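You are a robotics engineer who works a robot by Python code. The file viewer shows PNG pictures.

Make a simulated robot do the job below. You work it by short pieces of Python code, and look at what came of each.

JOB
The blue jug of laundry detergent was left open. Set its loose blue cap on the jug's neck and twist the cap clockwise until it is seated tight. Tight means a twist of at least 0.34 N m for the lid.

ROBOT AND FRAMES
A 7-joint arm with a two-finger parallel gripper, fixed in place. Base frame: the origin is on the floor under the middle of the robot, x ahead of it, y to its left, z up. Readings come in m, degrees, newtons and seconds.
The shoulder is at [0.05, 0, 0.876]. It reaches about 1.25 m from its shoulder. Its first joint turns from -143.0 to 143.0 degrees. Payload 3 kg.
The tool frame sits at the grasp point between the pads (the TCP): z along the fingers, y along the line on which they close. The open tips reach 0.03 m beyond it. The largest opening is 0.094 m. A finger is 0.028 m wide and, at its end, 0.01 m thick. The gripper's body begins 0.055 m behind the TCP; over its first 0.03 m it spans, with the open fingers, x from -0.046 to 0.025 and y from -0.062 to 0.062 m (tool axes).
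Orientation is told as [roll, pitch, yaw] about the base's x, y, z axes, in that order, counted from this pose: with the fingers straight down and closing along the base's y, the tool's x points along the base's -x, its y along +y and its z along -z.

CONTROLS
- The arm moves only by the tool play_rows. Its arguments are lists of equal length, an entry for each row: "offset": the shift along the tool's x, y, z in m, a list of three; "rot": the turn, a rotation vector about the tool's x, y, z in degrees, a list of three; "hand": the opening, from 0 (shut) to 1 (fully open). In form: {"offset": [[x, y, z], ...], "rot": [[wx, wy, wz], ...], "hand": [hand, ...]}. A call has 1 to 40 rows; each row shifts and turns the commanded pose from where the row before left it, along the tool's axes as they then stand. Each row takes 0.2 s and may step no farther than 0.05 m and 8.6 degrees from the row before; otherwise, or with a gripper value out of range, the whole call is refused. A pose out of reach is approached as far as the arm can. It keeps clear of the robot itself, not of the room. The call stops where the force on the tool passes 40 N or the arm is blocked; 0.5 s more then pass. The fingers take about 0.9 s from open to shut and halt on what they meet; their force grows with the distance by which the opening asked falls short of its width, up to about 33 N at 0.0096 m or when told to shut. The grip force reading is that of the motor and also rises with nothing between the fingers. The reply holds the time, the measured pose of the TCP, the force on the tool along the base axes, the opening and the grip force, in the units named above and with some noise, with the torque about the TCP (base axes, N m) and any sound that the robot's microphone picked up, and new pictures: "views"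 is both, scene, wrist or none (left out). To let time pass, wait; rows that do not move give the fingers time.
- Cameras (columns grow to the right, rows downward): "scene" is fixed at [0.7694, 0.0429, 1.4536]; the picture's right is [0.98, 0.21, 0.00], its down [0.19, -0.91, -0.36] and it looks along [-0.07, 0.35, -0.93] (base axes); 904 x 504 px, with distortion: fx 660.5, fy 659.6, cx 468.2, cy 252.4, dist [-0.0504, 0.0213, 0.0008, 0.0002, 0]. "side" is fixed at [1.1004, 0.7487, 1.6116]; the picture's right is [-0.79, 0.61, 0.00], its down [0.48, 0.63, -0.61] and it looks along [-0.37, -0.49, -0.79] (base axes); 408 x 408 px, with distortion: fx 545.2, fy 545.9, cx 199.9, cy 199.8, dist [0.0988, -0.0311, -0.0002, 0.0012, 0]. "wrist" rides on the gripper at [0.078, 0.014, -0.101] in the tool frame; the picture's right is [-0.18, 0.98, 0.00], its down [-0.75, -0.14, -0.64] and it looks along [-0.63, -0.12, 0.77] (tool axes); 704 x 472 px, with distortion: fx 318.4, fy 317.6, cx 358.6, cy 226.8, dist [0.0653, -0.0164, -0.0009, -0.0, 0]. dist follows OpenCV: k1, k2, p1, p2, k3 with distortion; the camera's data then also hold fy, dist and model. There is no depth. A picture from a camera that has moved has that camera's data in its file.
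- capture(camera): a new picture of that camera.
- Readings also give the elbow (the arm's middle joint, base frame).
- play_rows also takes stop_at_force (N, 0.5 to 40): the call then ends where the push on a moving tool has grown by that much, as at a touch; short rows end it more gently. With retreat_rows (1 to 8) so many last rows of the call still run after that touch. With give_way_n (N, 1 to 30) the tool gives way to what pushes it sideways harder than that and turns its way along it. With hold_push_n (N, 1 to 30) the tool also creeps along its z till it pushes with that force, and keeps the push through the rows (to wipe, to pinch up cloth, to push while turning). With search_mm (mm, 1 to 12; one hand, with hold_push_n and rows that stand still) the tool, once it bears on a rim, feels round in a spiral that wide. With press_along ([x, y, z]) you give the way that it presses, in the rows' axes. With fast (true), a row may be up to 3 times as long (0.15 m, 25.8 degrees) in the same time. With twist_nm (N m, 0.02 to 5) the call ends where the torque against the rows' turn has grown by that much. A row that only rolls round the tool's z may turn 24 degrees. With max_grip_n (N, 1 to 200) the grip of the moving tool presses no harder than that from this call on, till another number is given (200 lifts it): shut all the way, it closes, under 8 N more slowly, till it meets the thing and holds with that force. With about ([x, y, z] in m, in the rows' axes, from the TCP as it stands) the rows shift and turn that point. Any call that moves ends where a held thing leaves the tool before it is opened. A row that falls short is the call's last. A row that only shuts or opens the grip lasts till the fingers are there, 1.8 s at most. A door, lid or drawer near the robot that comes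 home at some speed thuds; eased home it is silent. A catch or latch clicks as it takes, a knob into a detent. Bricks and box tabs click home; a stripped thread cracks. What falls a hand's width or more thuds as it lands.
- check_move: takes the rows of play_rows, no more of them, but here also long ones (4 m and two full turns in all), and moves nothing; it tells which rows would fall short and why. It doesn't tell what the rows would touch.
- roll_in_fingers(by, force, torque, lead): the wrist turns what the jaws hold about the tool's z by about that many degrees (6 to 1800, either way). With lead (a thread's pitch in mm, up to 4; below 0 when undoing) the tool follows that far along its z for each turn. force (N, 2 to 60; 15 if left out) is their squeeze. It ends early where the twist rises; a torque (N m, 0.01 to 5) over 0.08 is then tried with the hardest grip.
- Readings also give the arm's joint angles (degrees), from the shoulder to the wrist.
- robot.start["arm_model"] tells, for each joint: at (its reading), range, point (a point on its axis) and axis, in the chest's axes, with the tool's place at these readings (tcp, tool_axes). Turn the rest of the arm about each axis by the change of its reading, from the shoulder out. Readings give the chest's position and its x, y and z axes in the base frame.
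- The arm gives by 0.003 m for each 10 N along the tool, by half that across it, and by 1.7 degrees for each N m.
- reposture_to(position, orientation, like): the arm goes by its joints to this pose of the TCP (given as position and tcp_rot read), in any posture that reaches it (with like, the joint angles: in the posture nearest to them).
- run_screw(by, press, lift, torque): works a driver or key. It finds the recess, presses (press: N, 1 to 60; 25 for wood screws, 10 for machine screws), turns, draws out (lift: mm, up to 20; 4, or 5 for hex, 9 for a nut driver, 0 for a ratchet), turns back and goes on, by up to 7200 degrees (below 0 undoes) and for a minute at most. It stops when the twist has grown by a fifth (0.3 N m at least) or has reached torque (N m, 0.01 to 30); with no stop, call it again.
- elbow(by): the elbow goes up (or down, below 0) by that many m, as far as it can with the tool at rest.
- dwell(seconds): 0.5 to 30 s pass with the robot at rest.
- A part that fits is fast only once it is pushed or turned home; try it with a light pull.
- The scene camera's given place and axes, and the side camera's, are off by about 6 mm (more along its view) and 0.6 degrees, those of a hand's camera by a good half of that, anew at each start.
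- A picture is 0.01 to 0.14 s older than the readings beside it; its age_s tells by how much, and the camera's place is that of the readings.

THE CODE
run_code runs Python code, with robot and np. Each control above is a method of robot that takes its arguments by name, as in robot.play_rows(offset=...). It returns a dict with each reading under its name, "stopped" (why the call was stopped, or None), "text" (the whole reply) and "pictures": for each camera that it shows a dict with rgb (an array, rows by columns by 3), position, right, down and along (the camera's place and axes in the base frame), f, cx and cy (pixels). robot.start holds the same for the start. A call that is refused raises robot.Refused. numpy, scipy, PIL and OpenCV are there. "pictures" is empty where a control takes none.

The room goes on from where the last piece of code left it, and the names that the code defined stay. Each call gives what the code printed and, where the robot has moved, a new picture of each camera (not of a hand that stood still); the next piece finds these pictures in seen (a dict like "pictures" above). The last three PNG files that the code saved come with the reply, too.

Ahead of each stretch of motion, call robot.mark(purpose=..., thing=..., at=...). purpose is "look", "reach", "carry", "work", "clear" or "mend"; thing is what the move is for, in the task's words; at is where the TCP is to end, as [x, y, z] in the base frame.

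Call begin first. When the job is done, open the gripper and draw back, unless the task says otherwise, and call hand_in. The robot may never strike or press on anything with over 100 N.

Request:
begin()

```text
The code runs in /workdir/runs/start0.
time_s: 0.0
position: [0.5441, 0.3091, 0.9711]
tcp_rot: [0.1, 0.0, 0.0]
force: [-0.1, 0.0, -0.2]
wrist_torque: [-0.01, 0.01, 0.03]
width: 0.094
grasp_force: 0.1
joint angles: [-32.2, 9.4, 0.3, 23.8, -0.6, 18.9, 32.3]
elbow: [0.374, 0.1997, 1.3906]
chest position: [-0.0004, 0.0005, 0.9604]
chest axes: [[1.0, 0.0004, -0.0001], [-0.0004, 1.0, -0.0001], [0.0001, 0.0001, 1.0]]
at 0 s; pictures: scene, wrist, side
```

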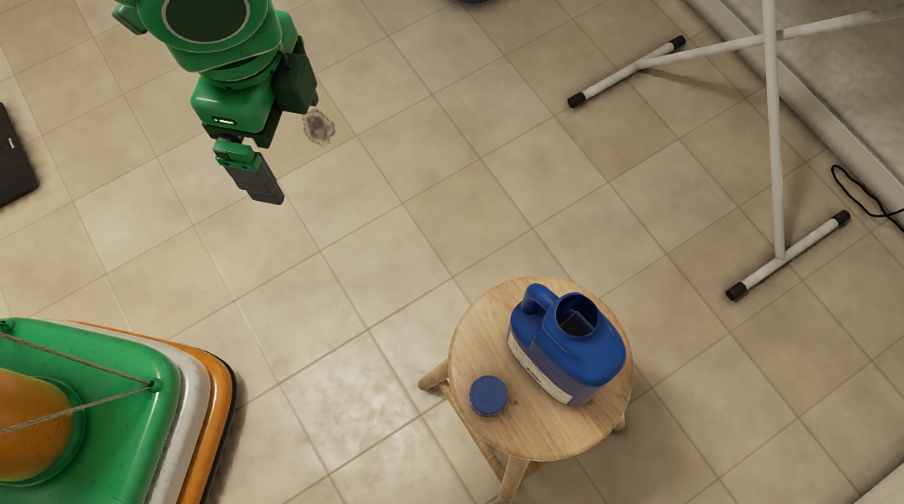

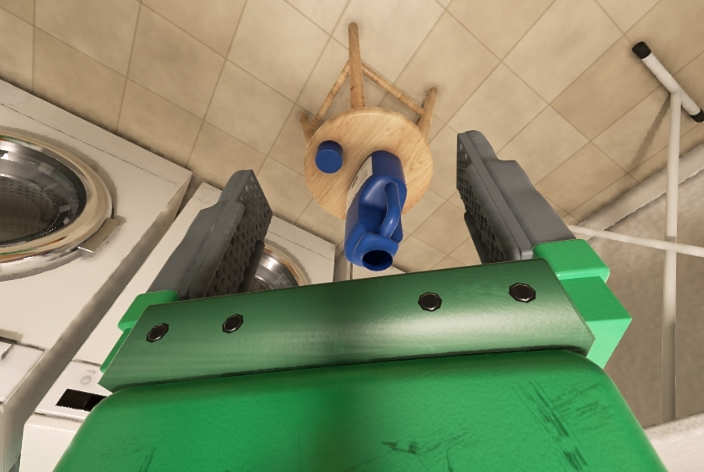

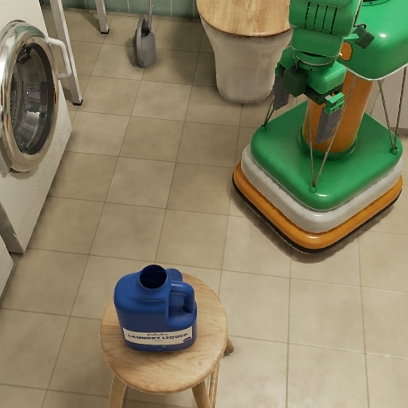

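```python
import cv2
from PIL import Image
s=robot.start
print(s.keys())
print(s['text'])
print(s['arm_model'])
P=s['pictures']
for k,v in P.items():
    print(k,{a:(b if a!='rgb' else b.shape) for a,b in v.items()})
def crop(p,box,sc,name):
    im=Image.fromarray(p['rgb']).crop(box)
    im=im.resize((im.width*sc,im.height*sc),Image.BICUBIC); im.save(name)
crop(P['scene'],(440,260,660,480),5,'a.png')
crop(P['wrist'],(290,100,450,290),6,'b.png')
crop(P['side'],(90,250,240,400),7,'c.png')
```

```text
dict_keys(['stopped', 'text', 'time_s', 'position', 'tcp_rot', 'force', 'wrist_torque', 'width', 'grasp_force', 'joint angles', 'elbow', 'chest position', 'chest axes', 'pictures', 'arm_model'])
time_s: 0.0
position: [0.5441, 0.3091, 0.9711]
tcp_rot: [0.1, 0.0, 0.0]
force: [-0.1, 0.0, -0.2]
wrist_torque: [-0.01, 0.01, 0.03]
width: 0.094
grasp_force: 0.1
joint angles: [-32.2, 9.4, 0.3, 23.8, -0.6, 18.9, 32.3]
elbow: [0.374, 0.1997, 1.3906]
chest position: [-0.0004, 0.0005, 0.9604]
chest axes: [[1.0, 0.0004, -0.0001], [-0.0004, 1.0, -0.0001], [0.0001, 0.0001, 1.0]]
{'at': [-32.24, 9.39, 0.26, 23.81, -0.56, 18.86, 32.27], 'range': [[-141.0, 141.0], [-24.0, 37.0], [-36.0, 36.0], [-17.0, 37.0], [-164.0, 164.0], [-39.0, 39.0], [-172.0, 172.0]], 'point': [[0.0499, -0.0001, -0.0848], [0.0835, 0.0211, 0.1584], [0.149, 0.062, 0.3027], [0.3727, 0.2005, 0.4316], [0.4304, 0.237, 0.3865], [0.5438, 0.3086, 0.2063], [0.5438, 0.3086, 0.1463]], 'axis': [[0.0001, 0.0001, -1.0], [-1.6004, 2.5375, 0.0001], [1.4913, 0.9406, -0.9441], [-2.119, 3.3924, 0.0325], [0.7055, 0.4459, -0.5509], [-1.603, 2.5358, 0.0], [0.0, 0.0, -1.0]], 'slides': [False, False, False, False, False, False, False], 'tcp': [0.5438, 0.3086, 0.0113], 'tool_axes': [[-1.0, -0.0004, 0.0], [-0.0004, 1.0, 0.0], [0.0, 0.0, -1.0]]}
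scene {'position': array([0.7694, 0.0429, 1.4536]), 'right': array([0.9787, 0.2051, 0.    ]), 'down': array([ 0.1912, -0.9127, -0.3611]), 'along': array([-0.0741,  0.3535, -0.9325]), 'f': 660.5, 'cx': 468.2, 'cy': 252.4, 'fy': 659.6, 'dist': array([-0.0504,  0.0213,  0.0008,  0.0002,  0.    ]), 'model': 'radial', 'age_s': 0.037, 'rgb': (504, 904, 3)}
wrist {'position': array([0.4665, 0.3233, 1.0729]), 'right': array([ 0.1814,  0.9834, -0.0012]), 'down': array([ 0.7537, -0.1382,  0.6425]), 'along': array([ 0.6318, -0.1175, -0.7662]), 'f': 318.4, 'cx': 358.6, 'cy': 226.8, 'fy': 317.6, 'dist': array([ 0.0653, -0.0164, -0.0009, -0.    ,  0.    ]), 'model': 'radial', 'age_s': 0.02, 'rgb': (472, 704, 3)}
side {'position': array([1.1004, 0.7487, 1.6116]), 'right': array([-0.7929,  0.6093,  0.    ]), 'down': array([ 0.4817,  0.6269, -0.6123]), 'along': array([-0.3731, -0.4855, -0.7906]), 'f': 545.2, 'cx': 199.9, 'cy': 199.8, 'fy': 545.9, 'dist': array([ 0.0988, -0.0311, -0.0002,  0.0012,  0.    ]), 'model': 'radial', 'age_s': 0.084, 'rgb': (408, 408, 3)}
at 0 s; pictures: a.png, b.png, c.png
```

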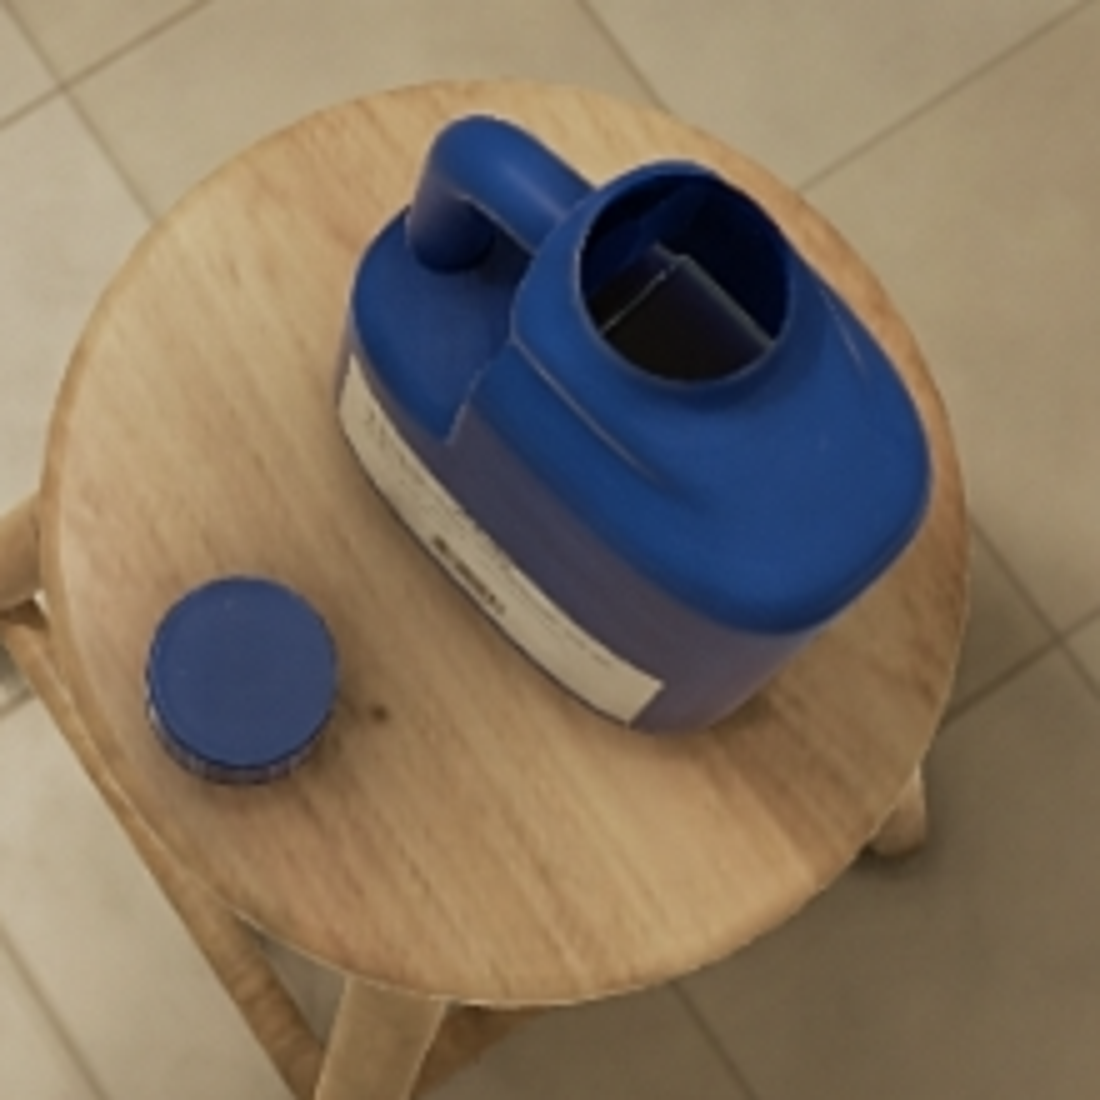

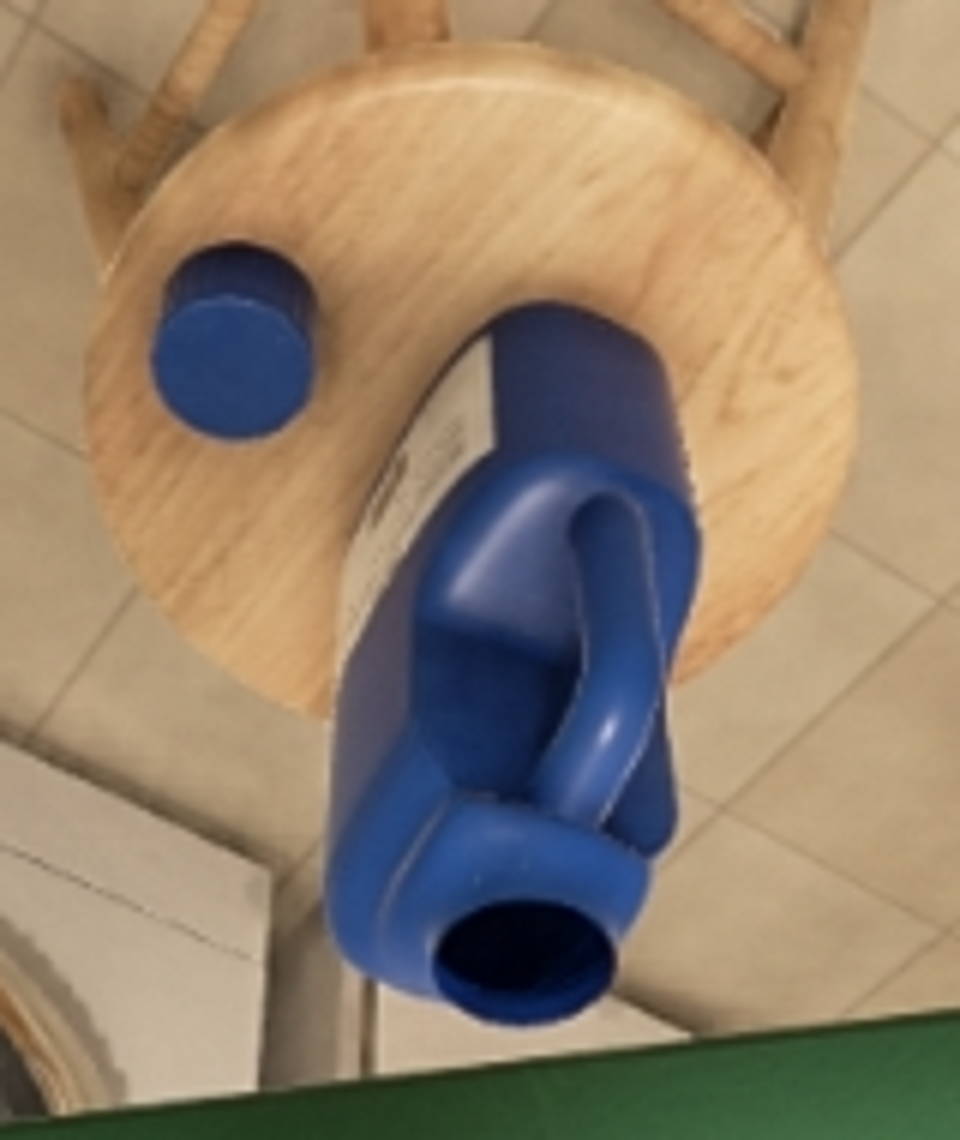

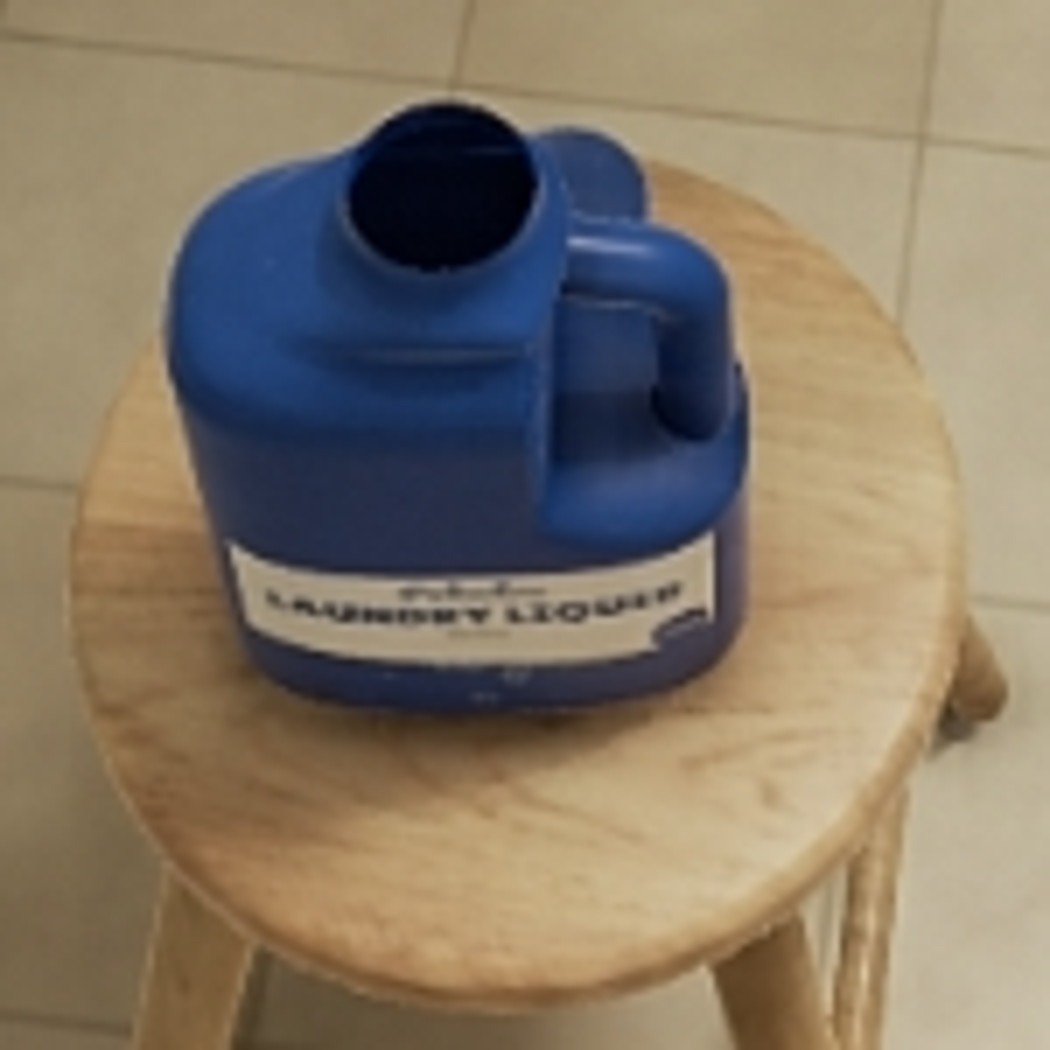

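```python
from scipy.spatial.transform import Rotation as Rot
from scipy.optimize import least_squares
def Kof(p): return np.array([[p['f'],0,p['cx']],[0,p['fy'],p['cy']],[0,0,1.]])
def Rof(p): return np.array([p['right'],p['down'],p['along']])
def ray(p,u,v):
    x=cv2.undistortPoints(np.array([[[u,v]]],float),Kof(p),np.array(p['dist'],float))[0,0]
    d=Rof(p).T@np.array([x[0],x[1],1.]); return np.array(p['position']),d/np.linalg.norm(d)
def proj(p,X):
    X=np.atleast_2d(X).astype(float); Xc=(X-p['position'])@Rof(p).T
    return cv2.projectPoints(Xc,np.zeros(3),np.zeros(3),Kof(p),np.array(p['dist'],float))[0][:,0]
def tri(obs):
    A=np.zeros((3,3));b=np.zeros(3);rs=[]
    for p,u,v in obs:
        o,d=ray(p,u,v);M=np.eye(3)-np.outer(d,d);A+=M;b+=M@o;rs.append((o,d,M))
    X=np.linalg.solve(A,b)
    return X,[np.round(M@(X-o),4) for o,d,M in rs]
def onz(p,u,v,z):
    o,d=ray(p,u,v);return o+d*(z-o[2])/d[2]
sc=lambda x,y:(P['scene'],440+x/5-.5,260+y/5-.5)
wr=lambda x,y:(P['wrist'],290+x/6-.5,100+y/6-.5)
si=lambda x,y:(P['side'],90+x/7-.5,250+y/7-.5)
np.set_printoptions(precision=4,suppress=True)
cap,r=tri([sc(243,671),wr(234,366)]);print('cap',cap,r)
neck,r=tri([sc(686,275),wr(525,960),si(443,187)]);print('neck',neck,r)
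for a in ([sc(686,275),wr(525,960)],[sc(686,275),si(443,187)],[wr(525,960),si(443,187)]): print(tri(a))
print('cap dia',np.linalg.norm(onz(*sc(148,671),cap[2])-onz(*sc(338,671),cap[2])),np.linalg.norm(onz(*wr(152,360),cap[2])-onz(*wr(316,372),cap[2])))
print('neck dia',np.linalg.norm(onz(*sc(575,275),neck[2])-onz(*sc(797,275),neck[2])),np.linalg.norm(onz(*si(342,190),neck[2])-onz(*si(545,190),neck[2])))
# stool circle fit
pts={'sc':[sc(*q) for q in [(45,500),(100,300),(230,160),(480,80),(700,130),(930,380),(970,560),(930,760),(780,925),(540,1003),(250,925),(100,760)]],
'wr':[wr(*q) for q in [(85,400),(130,235),(280,95),(480,45),(680,100),(830,270),(857,420),(800,590),(700,675),(300,712),(140,570)]],
'si':[si(*q) for q in [(72,580),(110,400),(700,180),(880,340),(965,570),(900,790),(750,940),(520,1010),(270,945),(120,780)]]}
def fitc(Q):
    Q=np.array(Q);A=np.c_[2*Q[:,:2],np.ones(len(Q))];x=np.linalg.lstsq(A,(Q[:,:2]**2).sum(1),rcond=None)[0]
    return np.array([x[0],x[1],np.sqrt(x[2]+x[0]**2+x[1]**2)])
for z in (.40,.42,.44,.46,.48):
    print(z,[fitc([onz(*o,z) for o in v]) for v in pts.values()])
```

```text
cap [0.7671 0.2023 0.4801] [array([0.0011, 0.0015, 0.0002]), array([-0.0011, -0.0015, -0.0002])]
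neck [0.8523 0.2802 0.6974] [array([0.0007, 0.0015, 0.0006]), array([-0.0003, -0.0029,  0.    ]), array([-0.0005,  0.0014, -0.0006])]
(array([0.8526, 0.2811, 0.6958]), [array([0.0009, 0.0019, 0.0007]), array([-0.0009, -0.0019, -0.0007])])
(array([0.852 , 0.2785, 0.6968]), [array([ 0.0005, -0.0002, -0.    ]), array([-0.0005,  0.0002,  0.    ])])
(array([0.8526, 0.2814, 0.6986]), [array([ 0.0006, -0.0018,  0.0008]), array([-0.0006,  0.0018, -0.0008])])
cap dia 0.055563341704732046 0.056181200291773474
neck dia 0.052806781001067116 0.05528793623497612
0.4 [array([0.839 , 0.2779, 0.1499]), array([0.8598, 0.2733, 0.1553]), array([0.8304, 0.2559, 0.151 ])]
0.42 [array([0.8377, 0.2734, 0.147 ]), array([0.8481, 0.2748, 0.1507]), array([0.8348, 0.264 , 0.1485])]
0.44 [array([0.8363, 0.269 , 0.1442]), array([0.8364, 0.2763, 0.1461]), array([0.8393, 0.2721, 0.146 ])]
0.46 [array([0.835 , 0.2645, 0.1414]), array([0.8247, 0.2778, 0.1414]), array([0.8437, 0.2803, 0.1435])]
0.48 [array([0.8337, 0.26  , 0.1385]), array([0.813 , 0.2793, 0.1368]), array([0.8482, 0.2884, 0.141 ])]
at 0 s; pictures: none, as the robot has not moved
```

```python
def draw(p,box,k,lines,name,dots=()):
    im=Image.fromarray(p['rgb']).crop(box); im=np.array(im.resize((im.width*k,im.height*k),Image.BICUBIC))
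    for L,c in lines:
        q=(proj(p,L)+.5-np.array(box[:2]))*k-.5
        cv2.polylines(im,[np.round(q*16).astype(np.int32)],False,c,1,cv2.LINE_AA,4)
    for X,c in dots:
        q=(proj(p,X)[0]+.5-np.array(box[:2]))*k-.5
        cv2.circle(im,tuple(int(round(a)) for a in q),3,c,-1)
    Image.fromarray(im).save(name)
def circ(c,r,n=90):
    t=np.linspace(0,2*np.pi,n);return np.array(c)+r*np.c_[np.cos(t),np.sin(t),0*t]
T=np.array(s['position'])
L=[(np.array([T+[0,0,-.03],T+[0,0,.3]]),(255,0,0))]
for h in (0,.05,.1,.15,.2,.25):
    L.append((np.array([T+[-.06,0,h],T+[.06,0,h]]),(255,255,0)))
    L.append((np.array([T+[0,-.06,h],T+[0,.06,h]]),(0,255,255)))
draw(P['scene'],(90,0,350,220),5,L,'a.png')
draw(P['side'],(250,0,408,160),7,L,'b.png')
for q in [(470,120),(590,200)]: print(onz(*sc(*q),0.66))
for q in [(340,430),(420,550),(520,660),(630,725),(700,730)]: print('base',onz(*sc(*q),0.45))
for q in [(450,440),(560,530),(660,600),(780,630),(900,560),(930,470),(860,330)]: print('sh',onz(*sc(*q),0.64))
for q in [(260,680),(350,710),(450,718),(600,712),(700,680)]: print('base side',onz(*si(*q),0.45))
```

```text
[0.7959 0.3193 0.66  ]
[0.829  0.3046 0.66  ]
base [0.7808 0.2845 0.45  ]
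base [0.8116 0.2528 0.45  ]
base [0.8471 0.226  0.45  ]
base [0.8827 0.2135 0.45  ]
base [0.9036 0.2163 0.45  ]
sh [0.8061 0.2419 0.64  ]
sh [0.8368 0.225  0.64  ]
sh [0.8638 0.2129 0.64  ]
sh [0.8939 0.2115 0.64  ]
sh [0.9207 0.2347 0.64  ]
sh [0.9252 0.2588 0.64  ]
sh [0.9033 0.2911 0.64  ]
base side [0.9314 0.2623 0.45  ]
base side [0.9143 0.2879 0.45  ]
base side [0.8909 0.3093 0.45  ]
base side [0.8525 0.3366 0.45  ]
base side [0.8213 0.3475 0.45  ]
at 0 s; pictures: a.png, b.png
```

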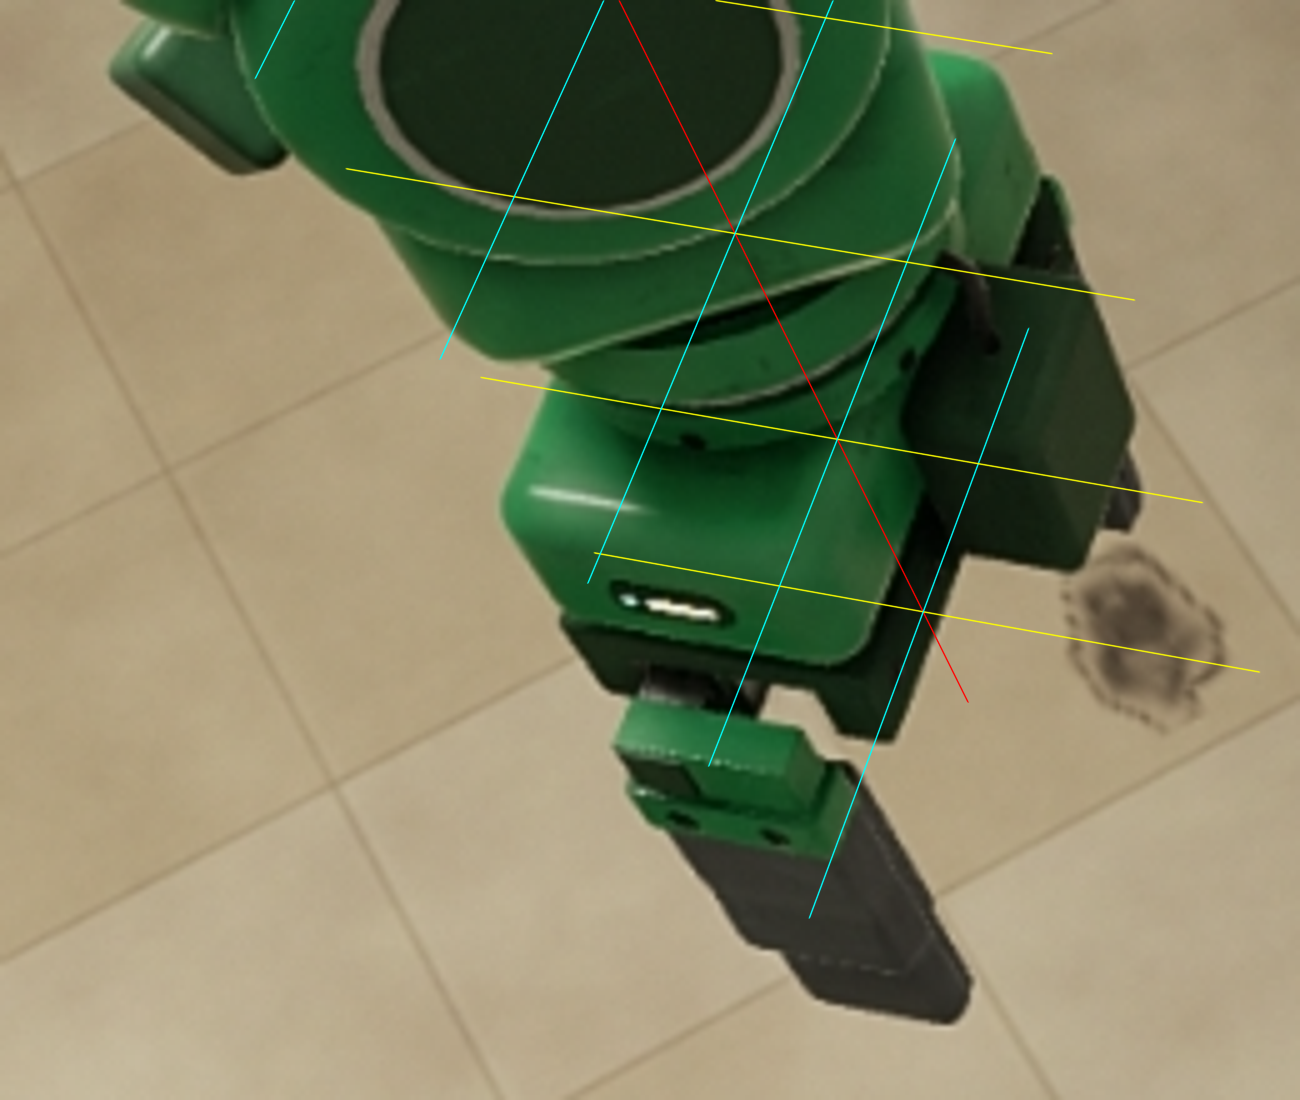

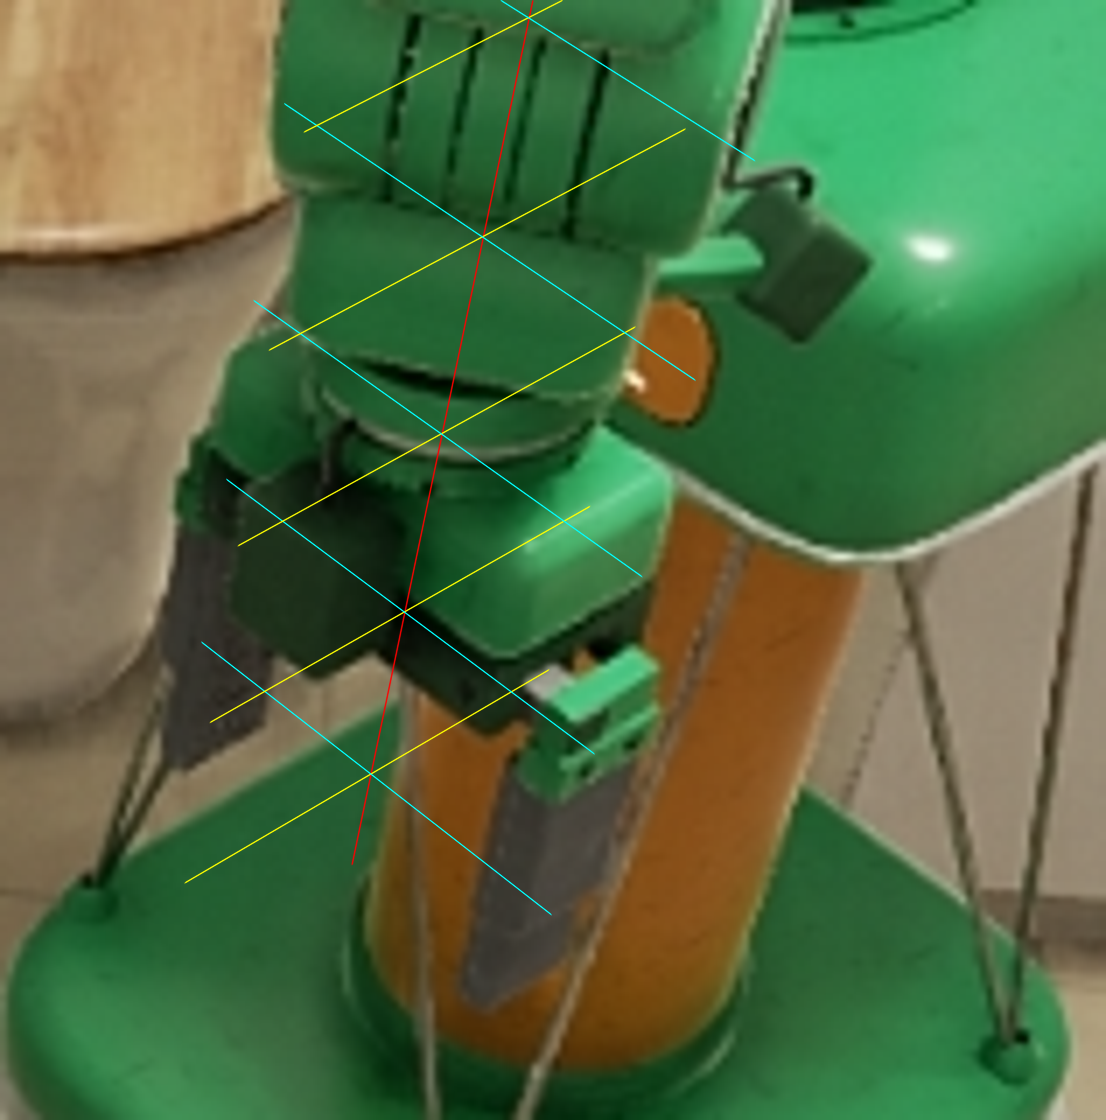

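```python
R0=np.diag([-1.,1,-1])
def Rtool(rpy): return Rot.from_euler('xyz',rpy,degrees=True).as_matrix()@R0
def rows(p0,Ra,poses):
    off=[];rot=[];p=np.array(p0,float);R=Ra
    for q,Q in poses:
        off.append((R.T@(q-p)).tolist());rot.append(Rot.from_matrix(R.T@Q).as_rotvec(degrees=True).tolist());p=np.array(q);R=Q
    return off,rot
def bez(C,t):
    C=[np.array(c,float) for c in C]
    while len(C)>1: C=[a*(1-t)+b*t for a,b in zip(C[:-1],C[1:])]
    return C[0]
def ease(n,a=.25):
    t=(np.arange(n)+.5)/n; v=np.minimum(1,np.minimum(t,1-t)/a); return np.cumsum(v)/v.sum()
def path(C,rpy0,rpy1,n,rend=1.,rstart=0.):
    tt=np.linspace(0,1,400);Q=np.array([bez(C,t) for t in tt]);S=np.r_[0,np.cumsum(np.linalg.norm(np.diff(Q,axis=0),axis=1))];S/=S[-1]
    out=[]
    for u in ease(n):
        w=np.clip((u-rstart)/(rend-rstart),0,1)
        out.append((bez(C,np.interp(u,S,tt)),Rtool(np.array(rpy0)*(1-w)+np.array(rpy1)*w)))
    return out
p0=np.array(s['position']);goal=np.array([.767,.2025,.55])
ps=path([p0,[.76,.195,.80],goal],s['tcp_rot'],[0,0,50],16,.8)
off,rot=rows(p0,Rtool(s['tcp_rot']),ps)
print(np.linalg.norm(off,axis=1).max(),np.linalg.norm(rot,axis=1).max())
hand=list(np.linspace(1,.85,16))
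c=robot.check_move(offset=off,rot=rot,hand=hand);print(c['text'])
```

```text
0.04238304411443861 5.208343742815632
every row is in reach
at 0 s; pictures: scene, wrist, side
```

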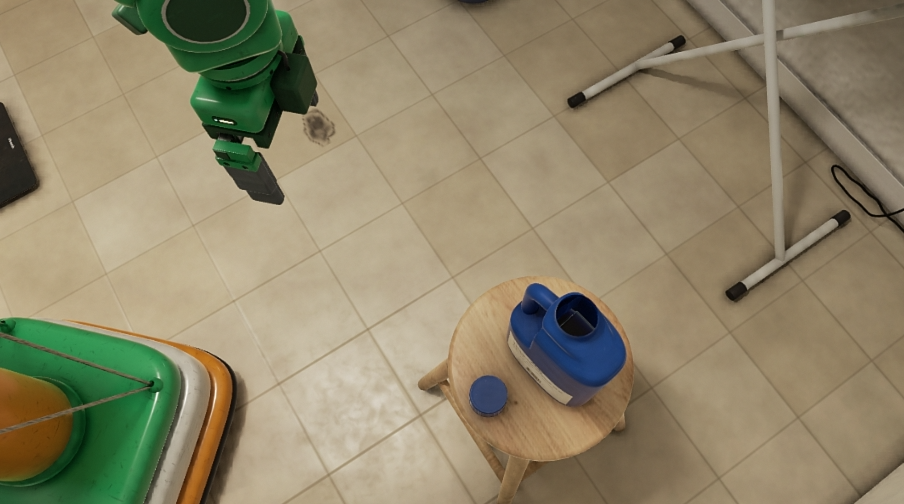

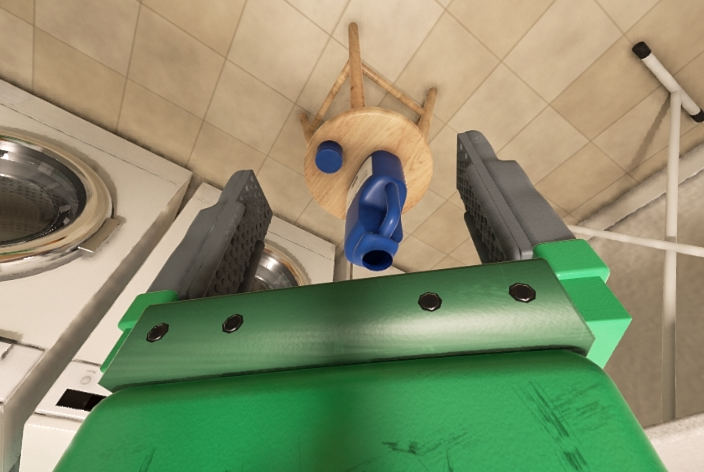

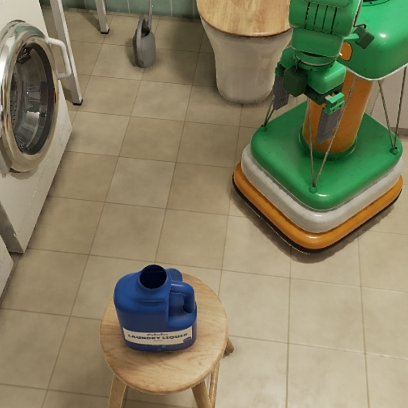

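```python
robot.mark(purpose='reach',thing='blue cap',at=goal.tolist())
r1=robot.play_rows(offset=off,rot=rot,hand=hand,views='none');print(r1['text'])
```

```text
time_s: 3.6
position: [0.7678, 0.2019, 0.5518]
tcp_rot: [0.2, 0.1, 50.3]
force: [0.7, -1.0, 0.4]
wrist_torque: [0.0, -0.01, 0.02]
width: 0.0802
grasp_force: 0.0
joint angles: [-29.0, 29.2, 9.8, 11.5, -1.0, 15.5, -40.2]
elbow: [0.6001, 0.17, 1.0]
joints allow a turn about the tool's z of: [220.0, -150.0]
chest position: [-0.0004, 0.0005, 0.9604]
chest axes: [[1.0, 0.0004, -0.0001], [-0.0004, 1.0, -0.0001], [0.0001, 0.0001, 1.0]]
at 4 s; pictures: scene, wrist, side
```

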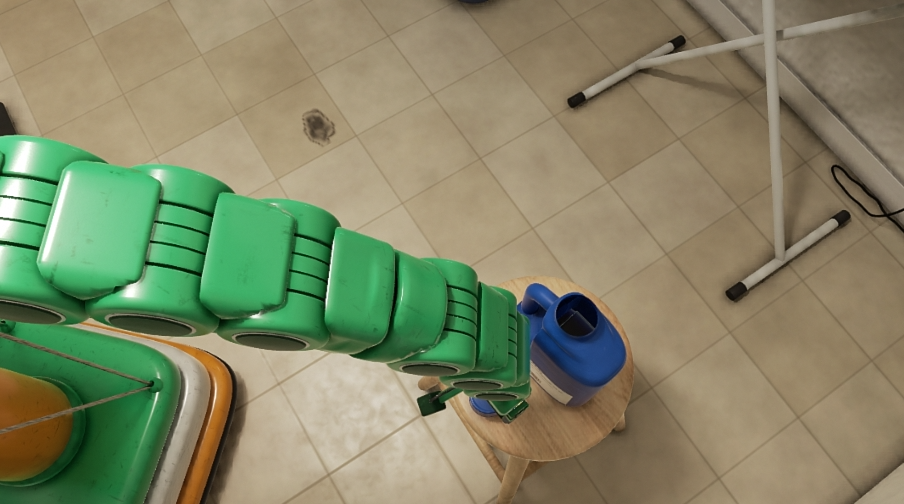

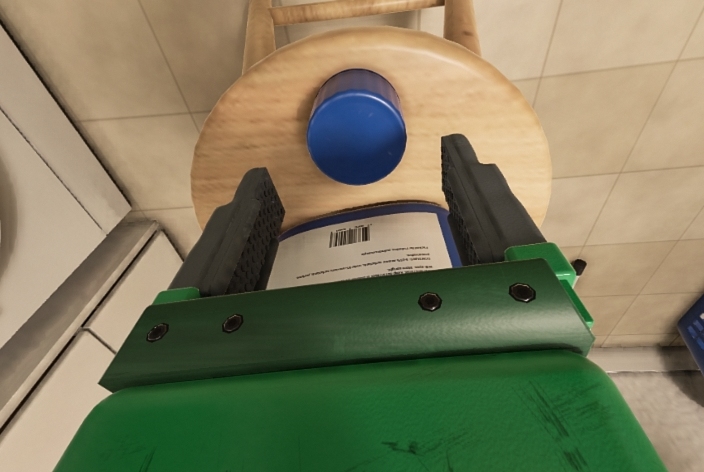

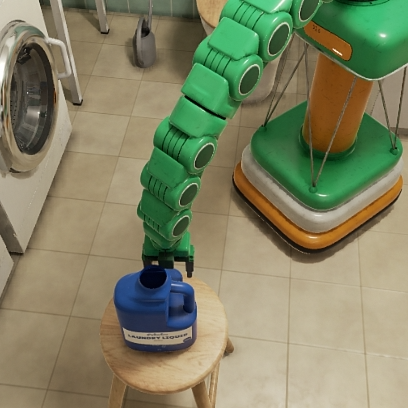

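```python
S1=dict(seen);w1=S1['wrist']
print({a:b for a,b in w1.items() if a!='rgb'})
draw(w1,(290,55,430,195),8,[(circ(cap,.028),(255,0,0)),(circ([cap[0],cap[1],.448],.028),(255,255,0))],'a.png')
crop(w1,(170,110,570,310),4,'b.png')
crop(S1['scene'],(400,260,660,480),5,'c.png')
```

```text
{'position': array([0.7083, 0.1514, 0.6514]), 'right': array([-0.6388,  0.7694,  0.0032]), 'down': array([0.5919, 0.4888, 0.6408]), 'along': array([ 0.4915,  0.4113, -0.7677]), 'f': 318.4, 'cx': 358.6, 'cy': 226.8, 'fy': 317.6, 'dist': array([ 0.0653, -0.0164, -0.0009, -0.    ,  0.    ]), 'model': 'radial', 'age_s': 0.02}
at 4 s; pictures: a.png, b.png, c.png
```

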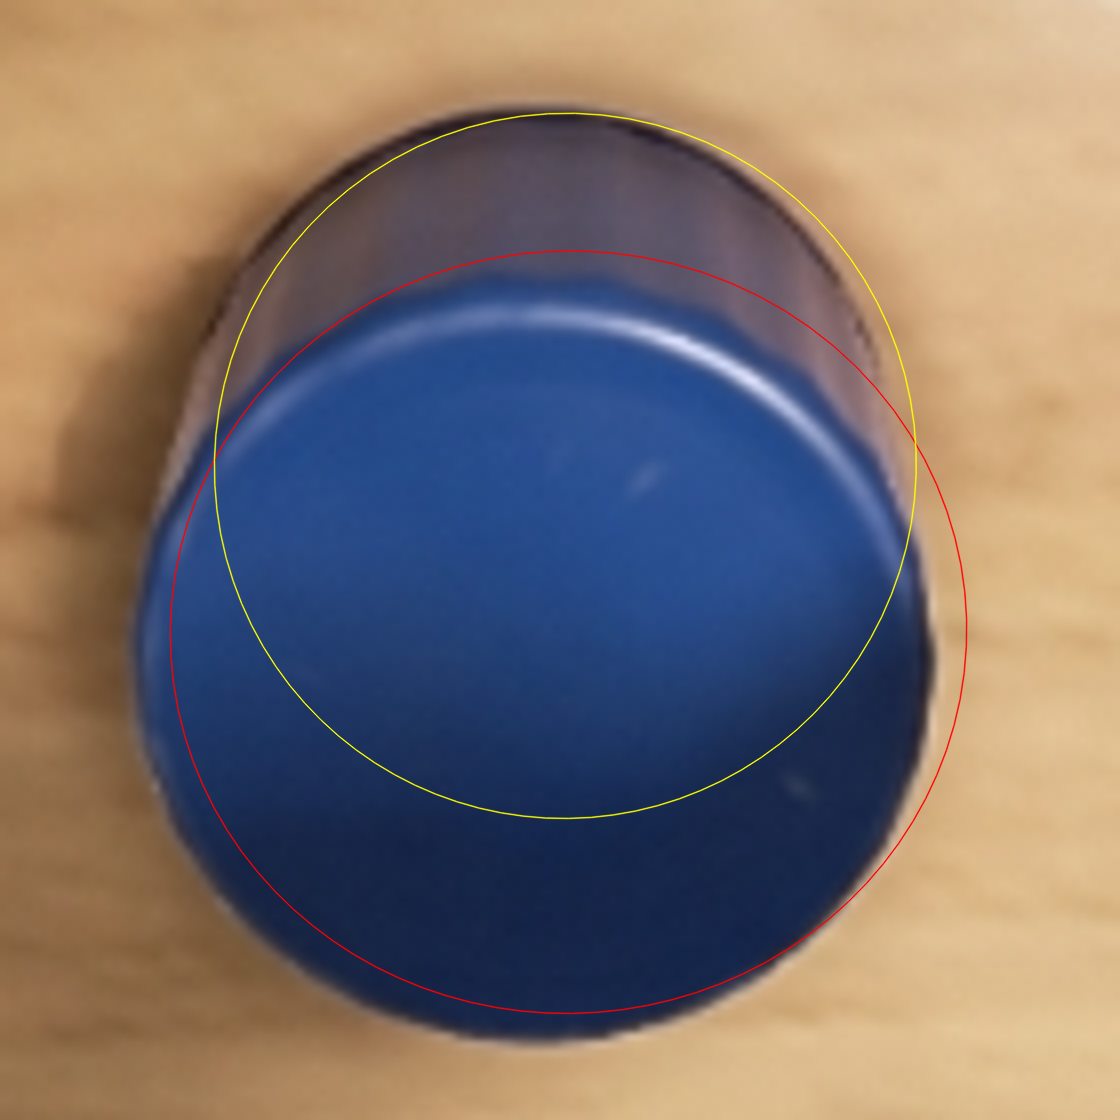

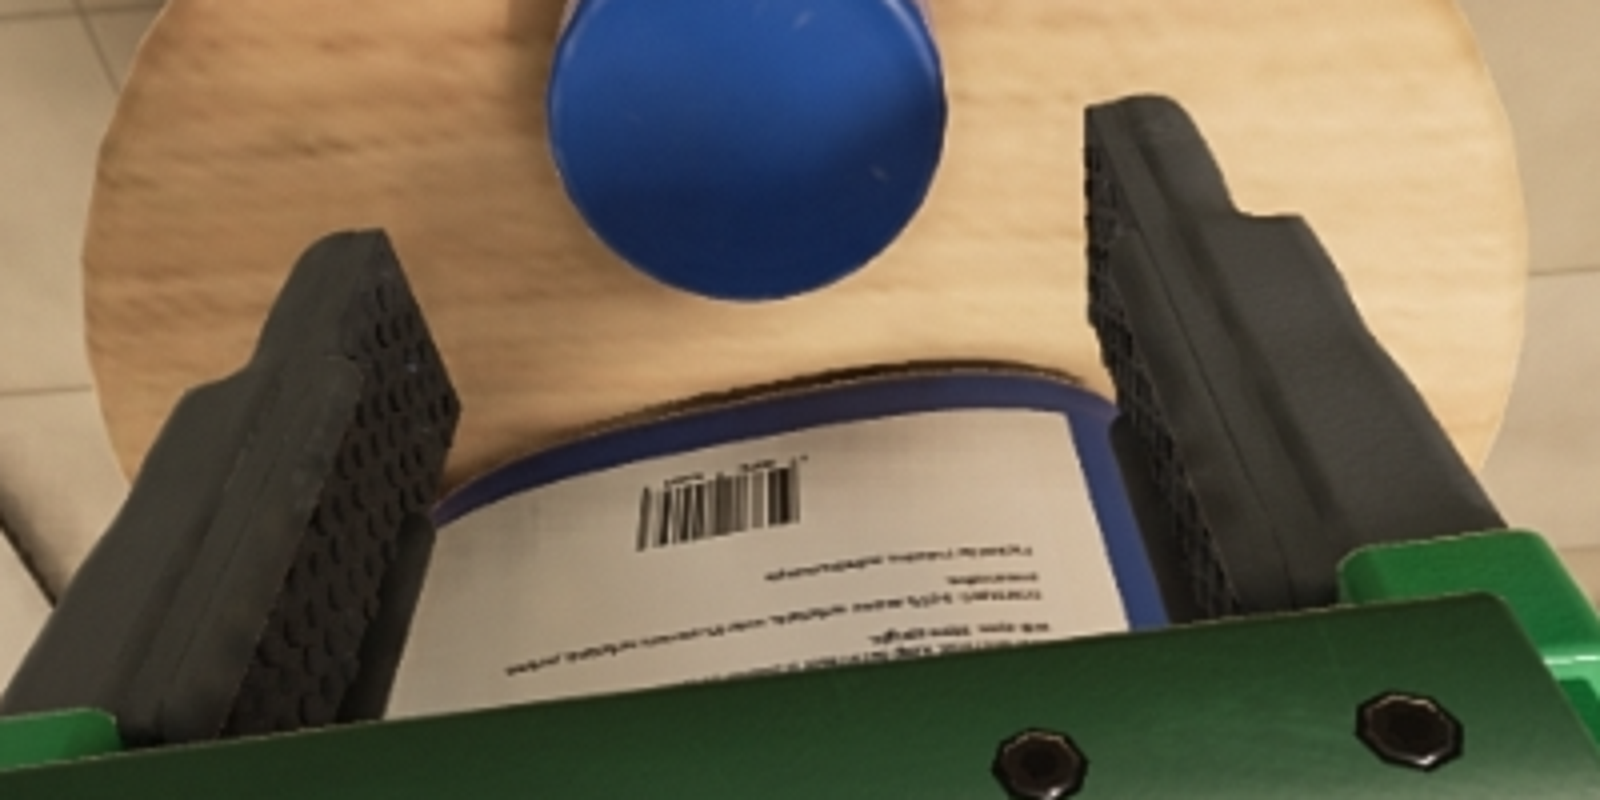

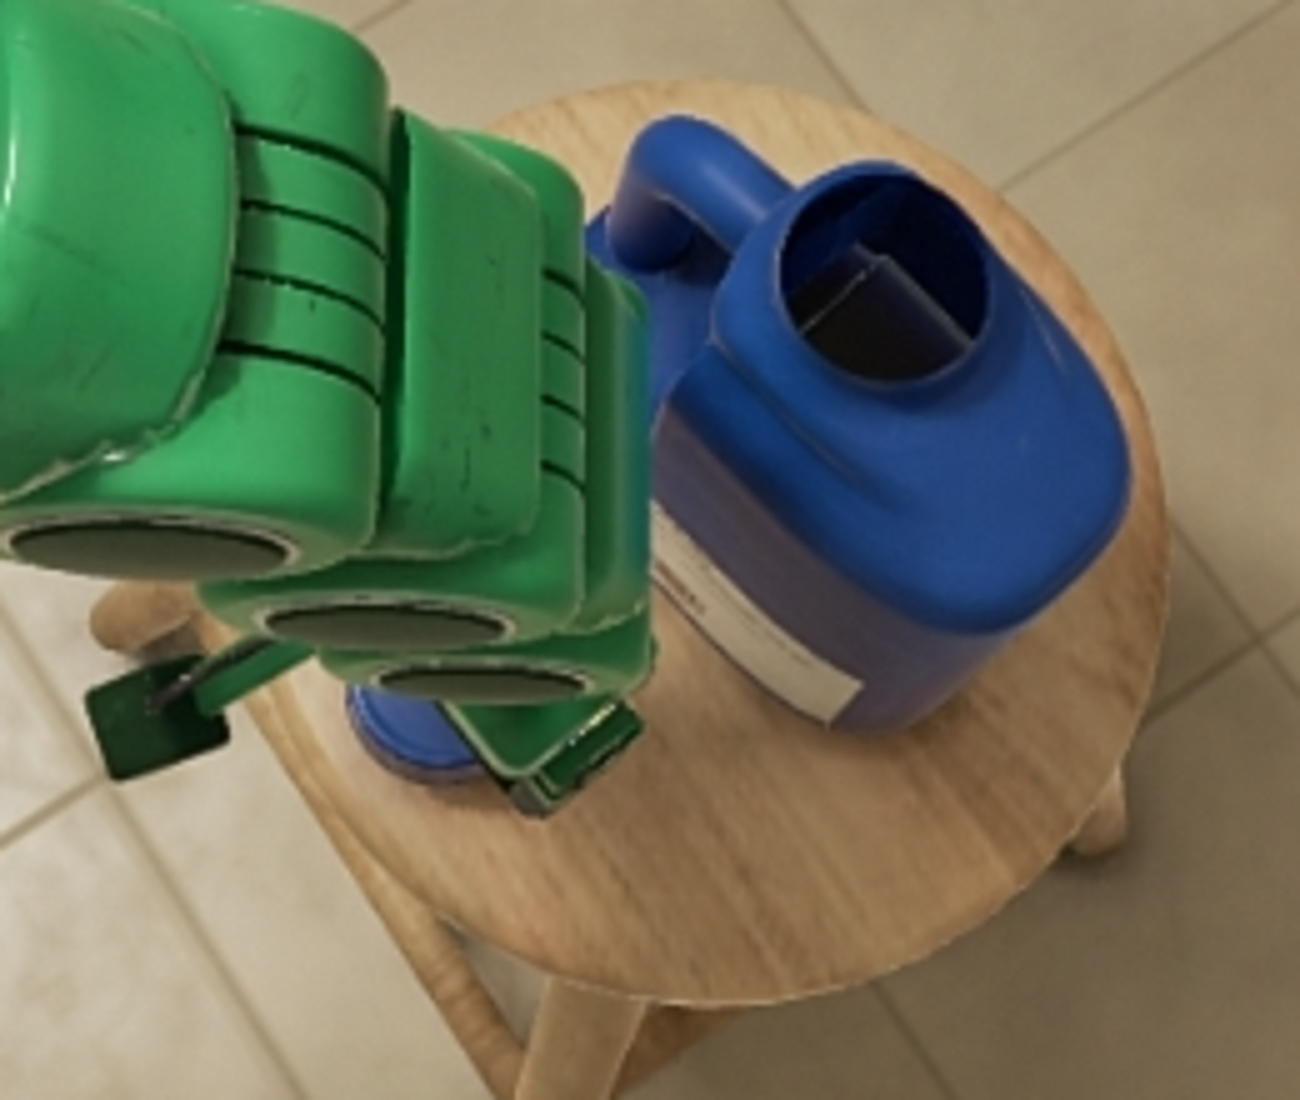

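```python
T1=np.array(r1['position']);R1=Rtool(r1['tcp_rot'])
print('cam in tool',R1.T@(w1['position']-T1), Rof(w1)@R1)
print('cam in tool0',Rtool(s['tcp_rot']).T@(P['wrist']['position']-T), Rof(P['wrist'])@Rtool(s['tcp_rot']))
L=[]
for sy in(-1,1):
    L.append((T1+np.array([[.014,sy*.04,-.03],[.014,sy*.04,.03],[-.014,sy*.04,.03],[-.014,sy*.04,-.03]])@R1.T,(255,0,0)))
im=dict(w1);im['rgb']=(255*(w1['rgb']/255.)**.6).astype(np.uint8)
draw(im,(200,120,520,300),5,L,'b.png')
f=lambda x,y:(w1,290+x/8-.5+1/16,55+y/8-.5+1/16)
top=[f(*q) for q in [(135,660),(150,780),(220,905),(350,1003),(530,1045),(700,1010),(830,925),(910,790),(935,660)]]
bot=[f(*q) for q in [(205,335),(260,240),(340,165),(440,118),(540,104),(650,120),(750,175),(830,260),(875,345)]]
for z in (.47,.475,.48,.485): print('top',z,fitc([onz(*o,z) for o in top]))
for z in (.44,.445,.45,.455): print('bot',z,fitc([onz(*o,z) for o in bot]))
st=[(w1,)+q for q in [(191,180),(197,140),(225,92),(275,50),(370,25),(440,37),(500,70),(540,125),(552,175),(546,215),(197,222)]]
for z in (.43,.44,.45): print('stool',z,fitc([onz(*o,z) for o in st]))
```

```text
cam in tool [ 0.077   0.0139 -0.0994] [[-0.1839  0.983  -0.0001]
 [-0.753  -0.1409 -0.6426]
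 [-0.6317 -0.1181  0.7662]]
cam in tool0 [ 0.0776  0.0144 -0.1018] [[-0.1814  0.9834  0.0029]
 [-0.7537 -0.1371 -0.6427]
 [-0.6318 -0.1188  0.766 ]]
top 0.47 [0.7743 0.2051 0.0301]
top 0.475 [0.7725 0.2036 0.0293]
top 0.48 [0.7707 0.2021 0.0285]
top 0.485 [0.7688 0.2007 0.0276]
bot 0.44 [0.7706 0.2025 0.0294]
bot 0.445 [0.7691 0.2013 0.0287]
bot 0.45 [0.7676 0.2001 0.028 ]
bot 0.455 [0.7661 0.1989 0.0273]
stool 0.43 [0.8432 0.2769 0.1513]
stool 0.44 [0.8371 0.2712 0.1444]
stool 0.45 [0.831  0.2656 0.1376]
at 4 s; pictures: b.png
```

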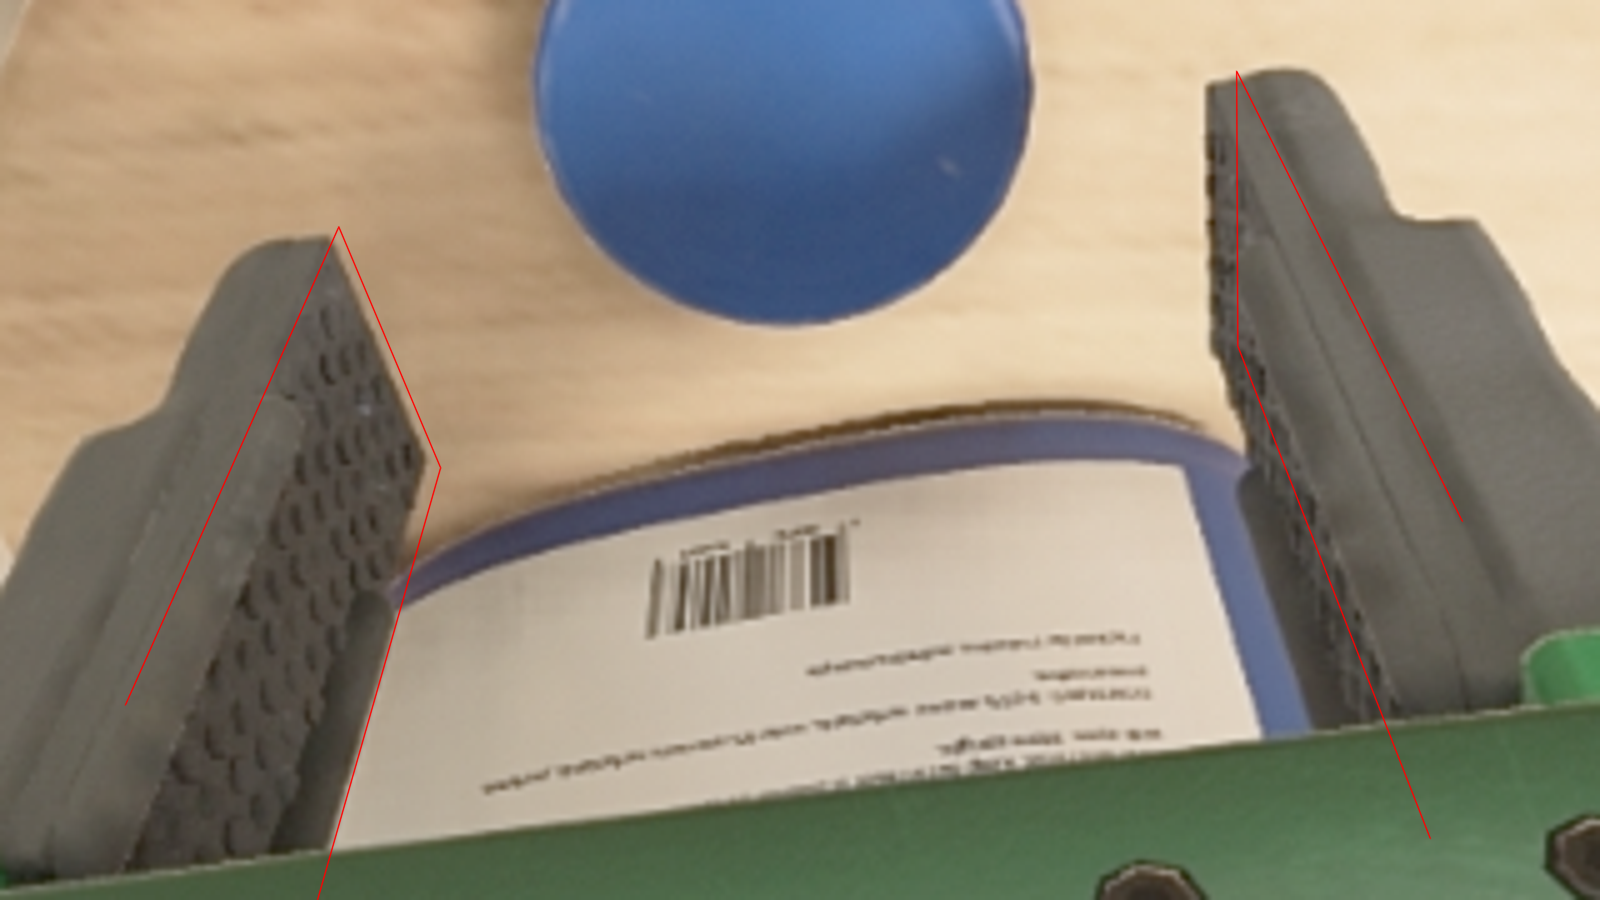

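```python
cs=[robot.capture(camera='wrist') for i in range(5)]
print(cs[0]['text'], cs[0].keys())
for c in cs: print(c['pictures']['wrist']['position'],c['pictures']['wrist']['along'],c.get('position'))
```

```text
taken dict_keys(['stopped', 'text', 'taken', 'pictures'])
[0.7083 0.1514 0.6514] [ 0.4915  0.4113 -0.7677] None
[0.7083 0.1514 0.6514] [ 0.4915  0.4113 -0.7677] None
[0.7083 0.1514 0.6514] [ 0.4915  0.4113 -0.7677] None
[0.7083 0.1514 0.6514] [ 0.4915  0.4113 -0.7677] None
[0.7083 0.1514 0.6514] [ 0.4915  0.4113 -0.7677] None
at 4 s; pictures: none, as the robot has not moved
```

```python
robot.mark(purpose='reach',thing='blue cap',at=[.7675,.2023,.486])
dz=np.diff(np.r_[0,ease(6)])*.065
r2=robot.play_rows(offset=[[0,0,float(d)] for d in dz],rot=[[0,0,0]]*6,hand=[.85,.83,.81,.79,.78,.78],stop_at_force=8,views='wrist');print(r2['text'])
w2=r2['pictures']['wrist']
T2=np.array(r2['position']);R2=Rtool(r2['tcp_rot'])
draw(w2,(240,90,480,300),5,[(circ([T2[0],T2[1],.483],.028),(255,0,0)),(circ([T2[0],T2[1],.447],.028),(255,255,0))],'a.png')
```

```text
time_s: 6.7
position: [0.7681, 0.1991, 0.4864]
tcp_rot: [-0.1, -0.2, 50.4]
force: [-0.9, -0.4, -0.4]
wrist_torque: [-0.01, -0.03, 0.01]
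width: 0.0742
grasp_force: 0.0
joint angles: [-30.0, 32.2, 10.0, 9.5, 3.2, 15.3, -42.3]
elbow: [0.5951, 0.1749, 0.9323]
joints allow a turn about the tool's z of: [220.0, -150.0]
chest position: [-0.0004, 0.0005, 0.9604]
chest axes: [[1.0, 0.0004, -0.0001], [-0.0004, 1.0, -0.0001], [0.0001, 0.0001, 1.0]]
at 7 s; pictures: scene, wrist, side, a.png
```

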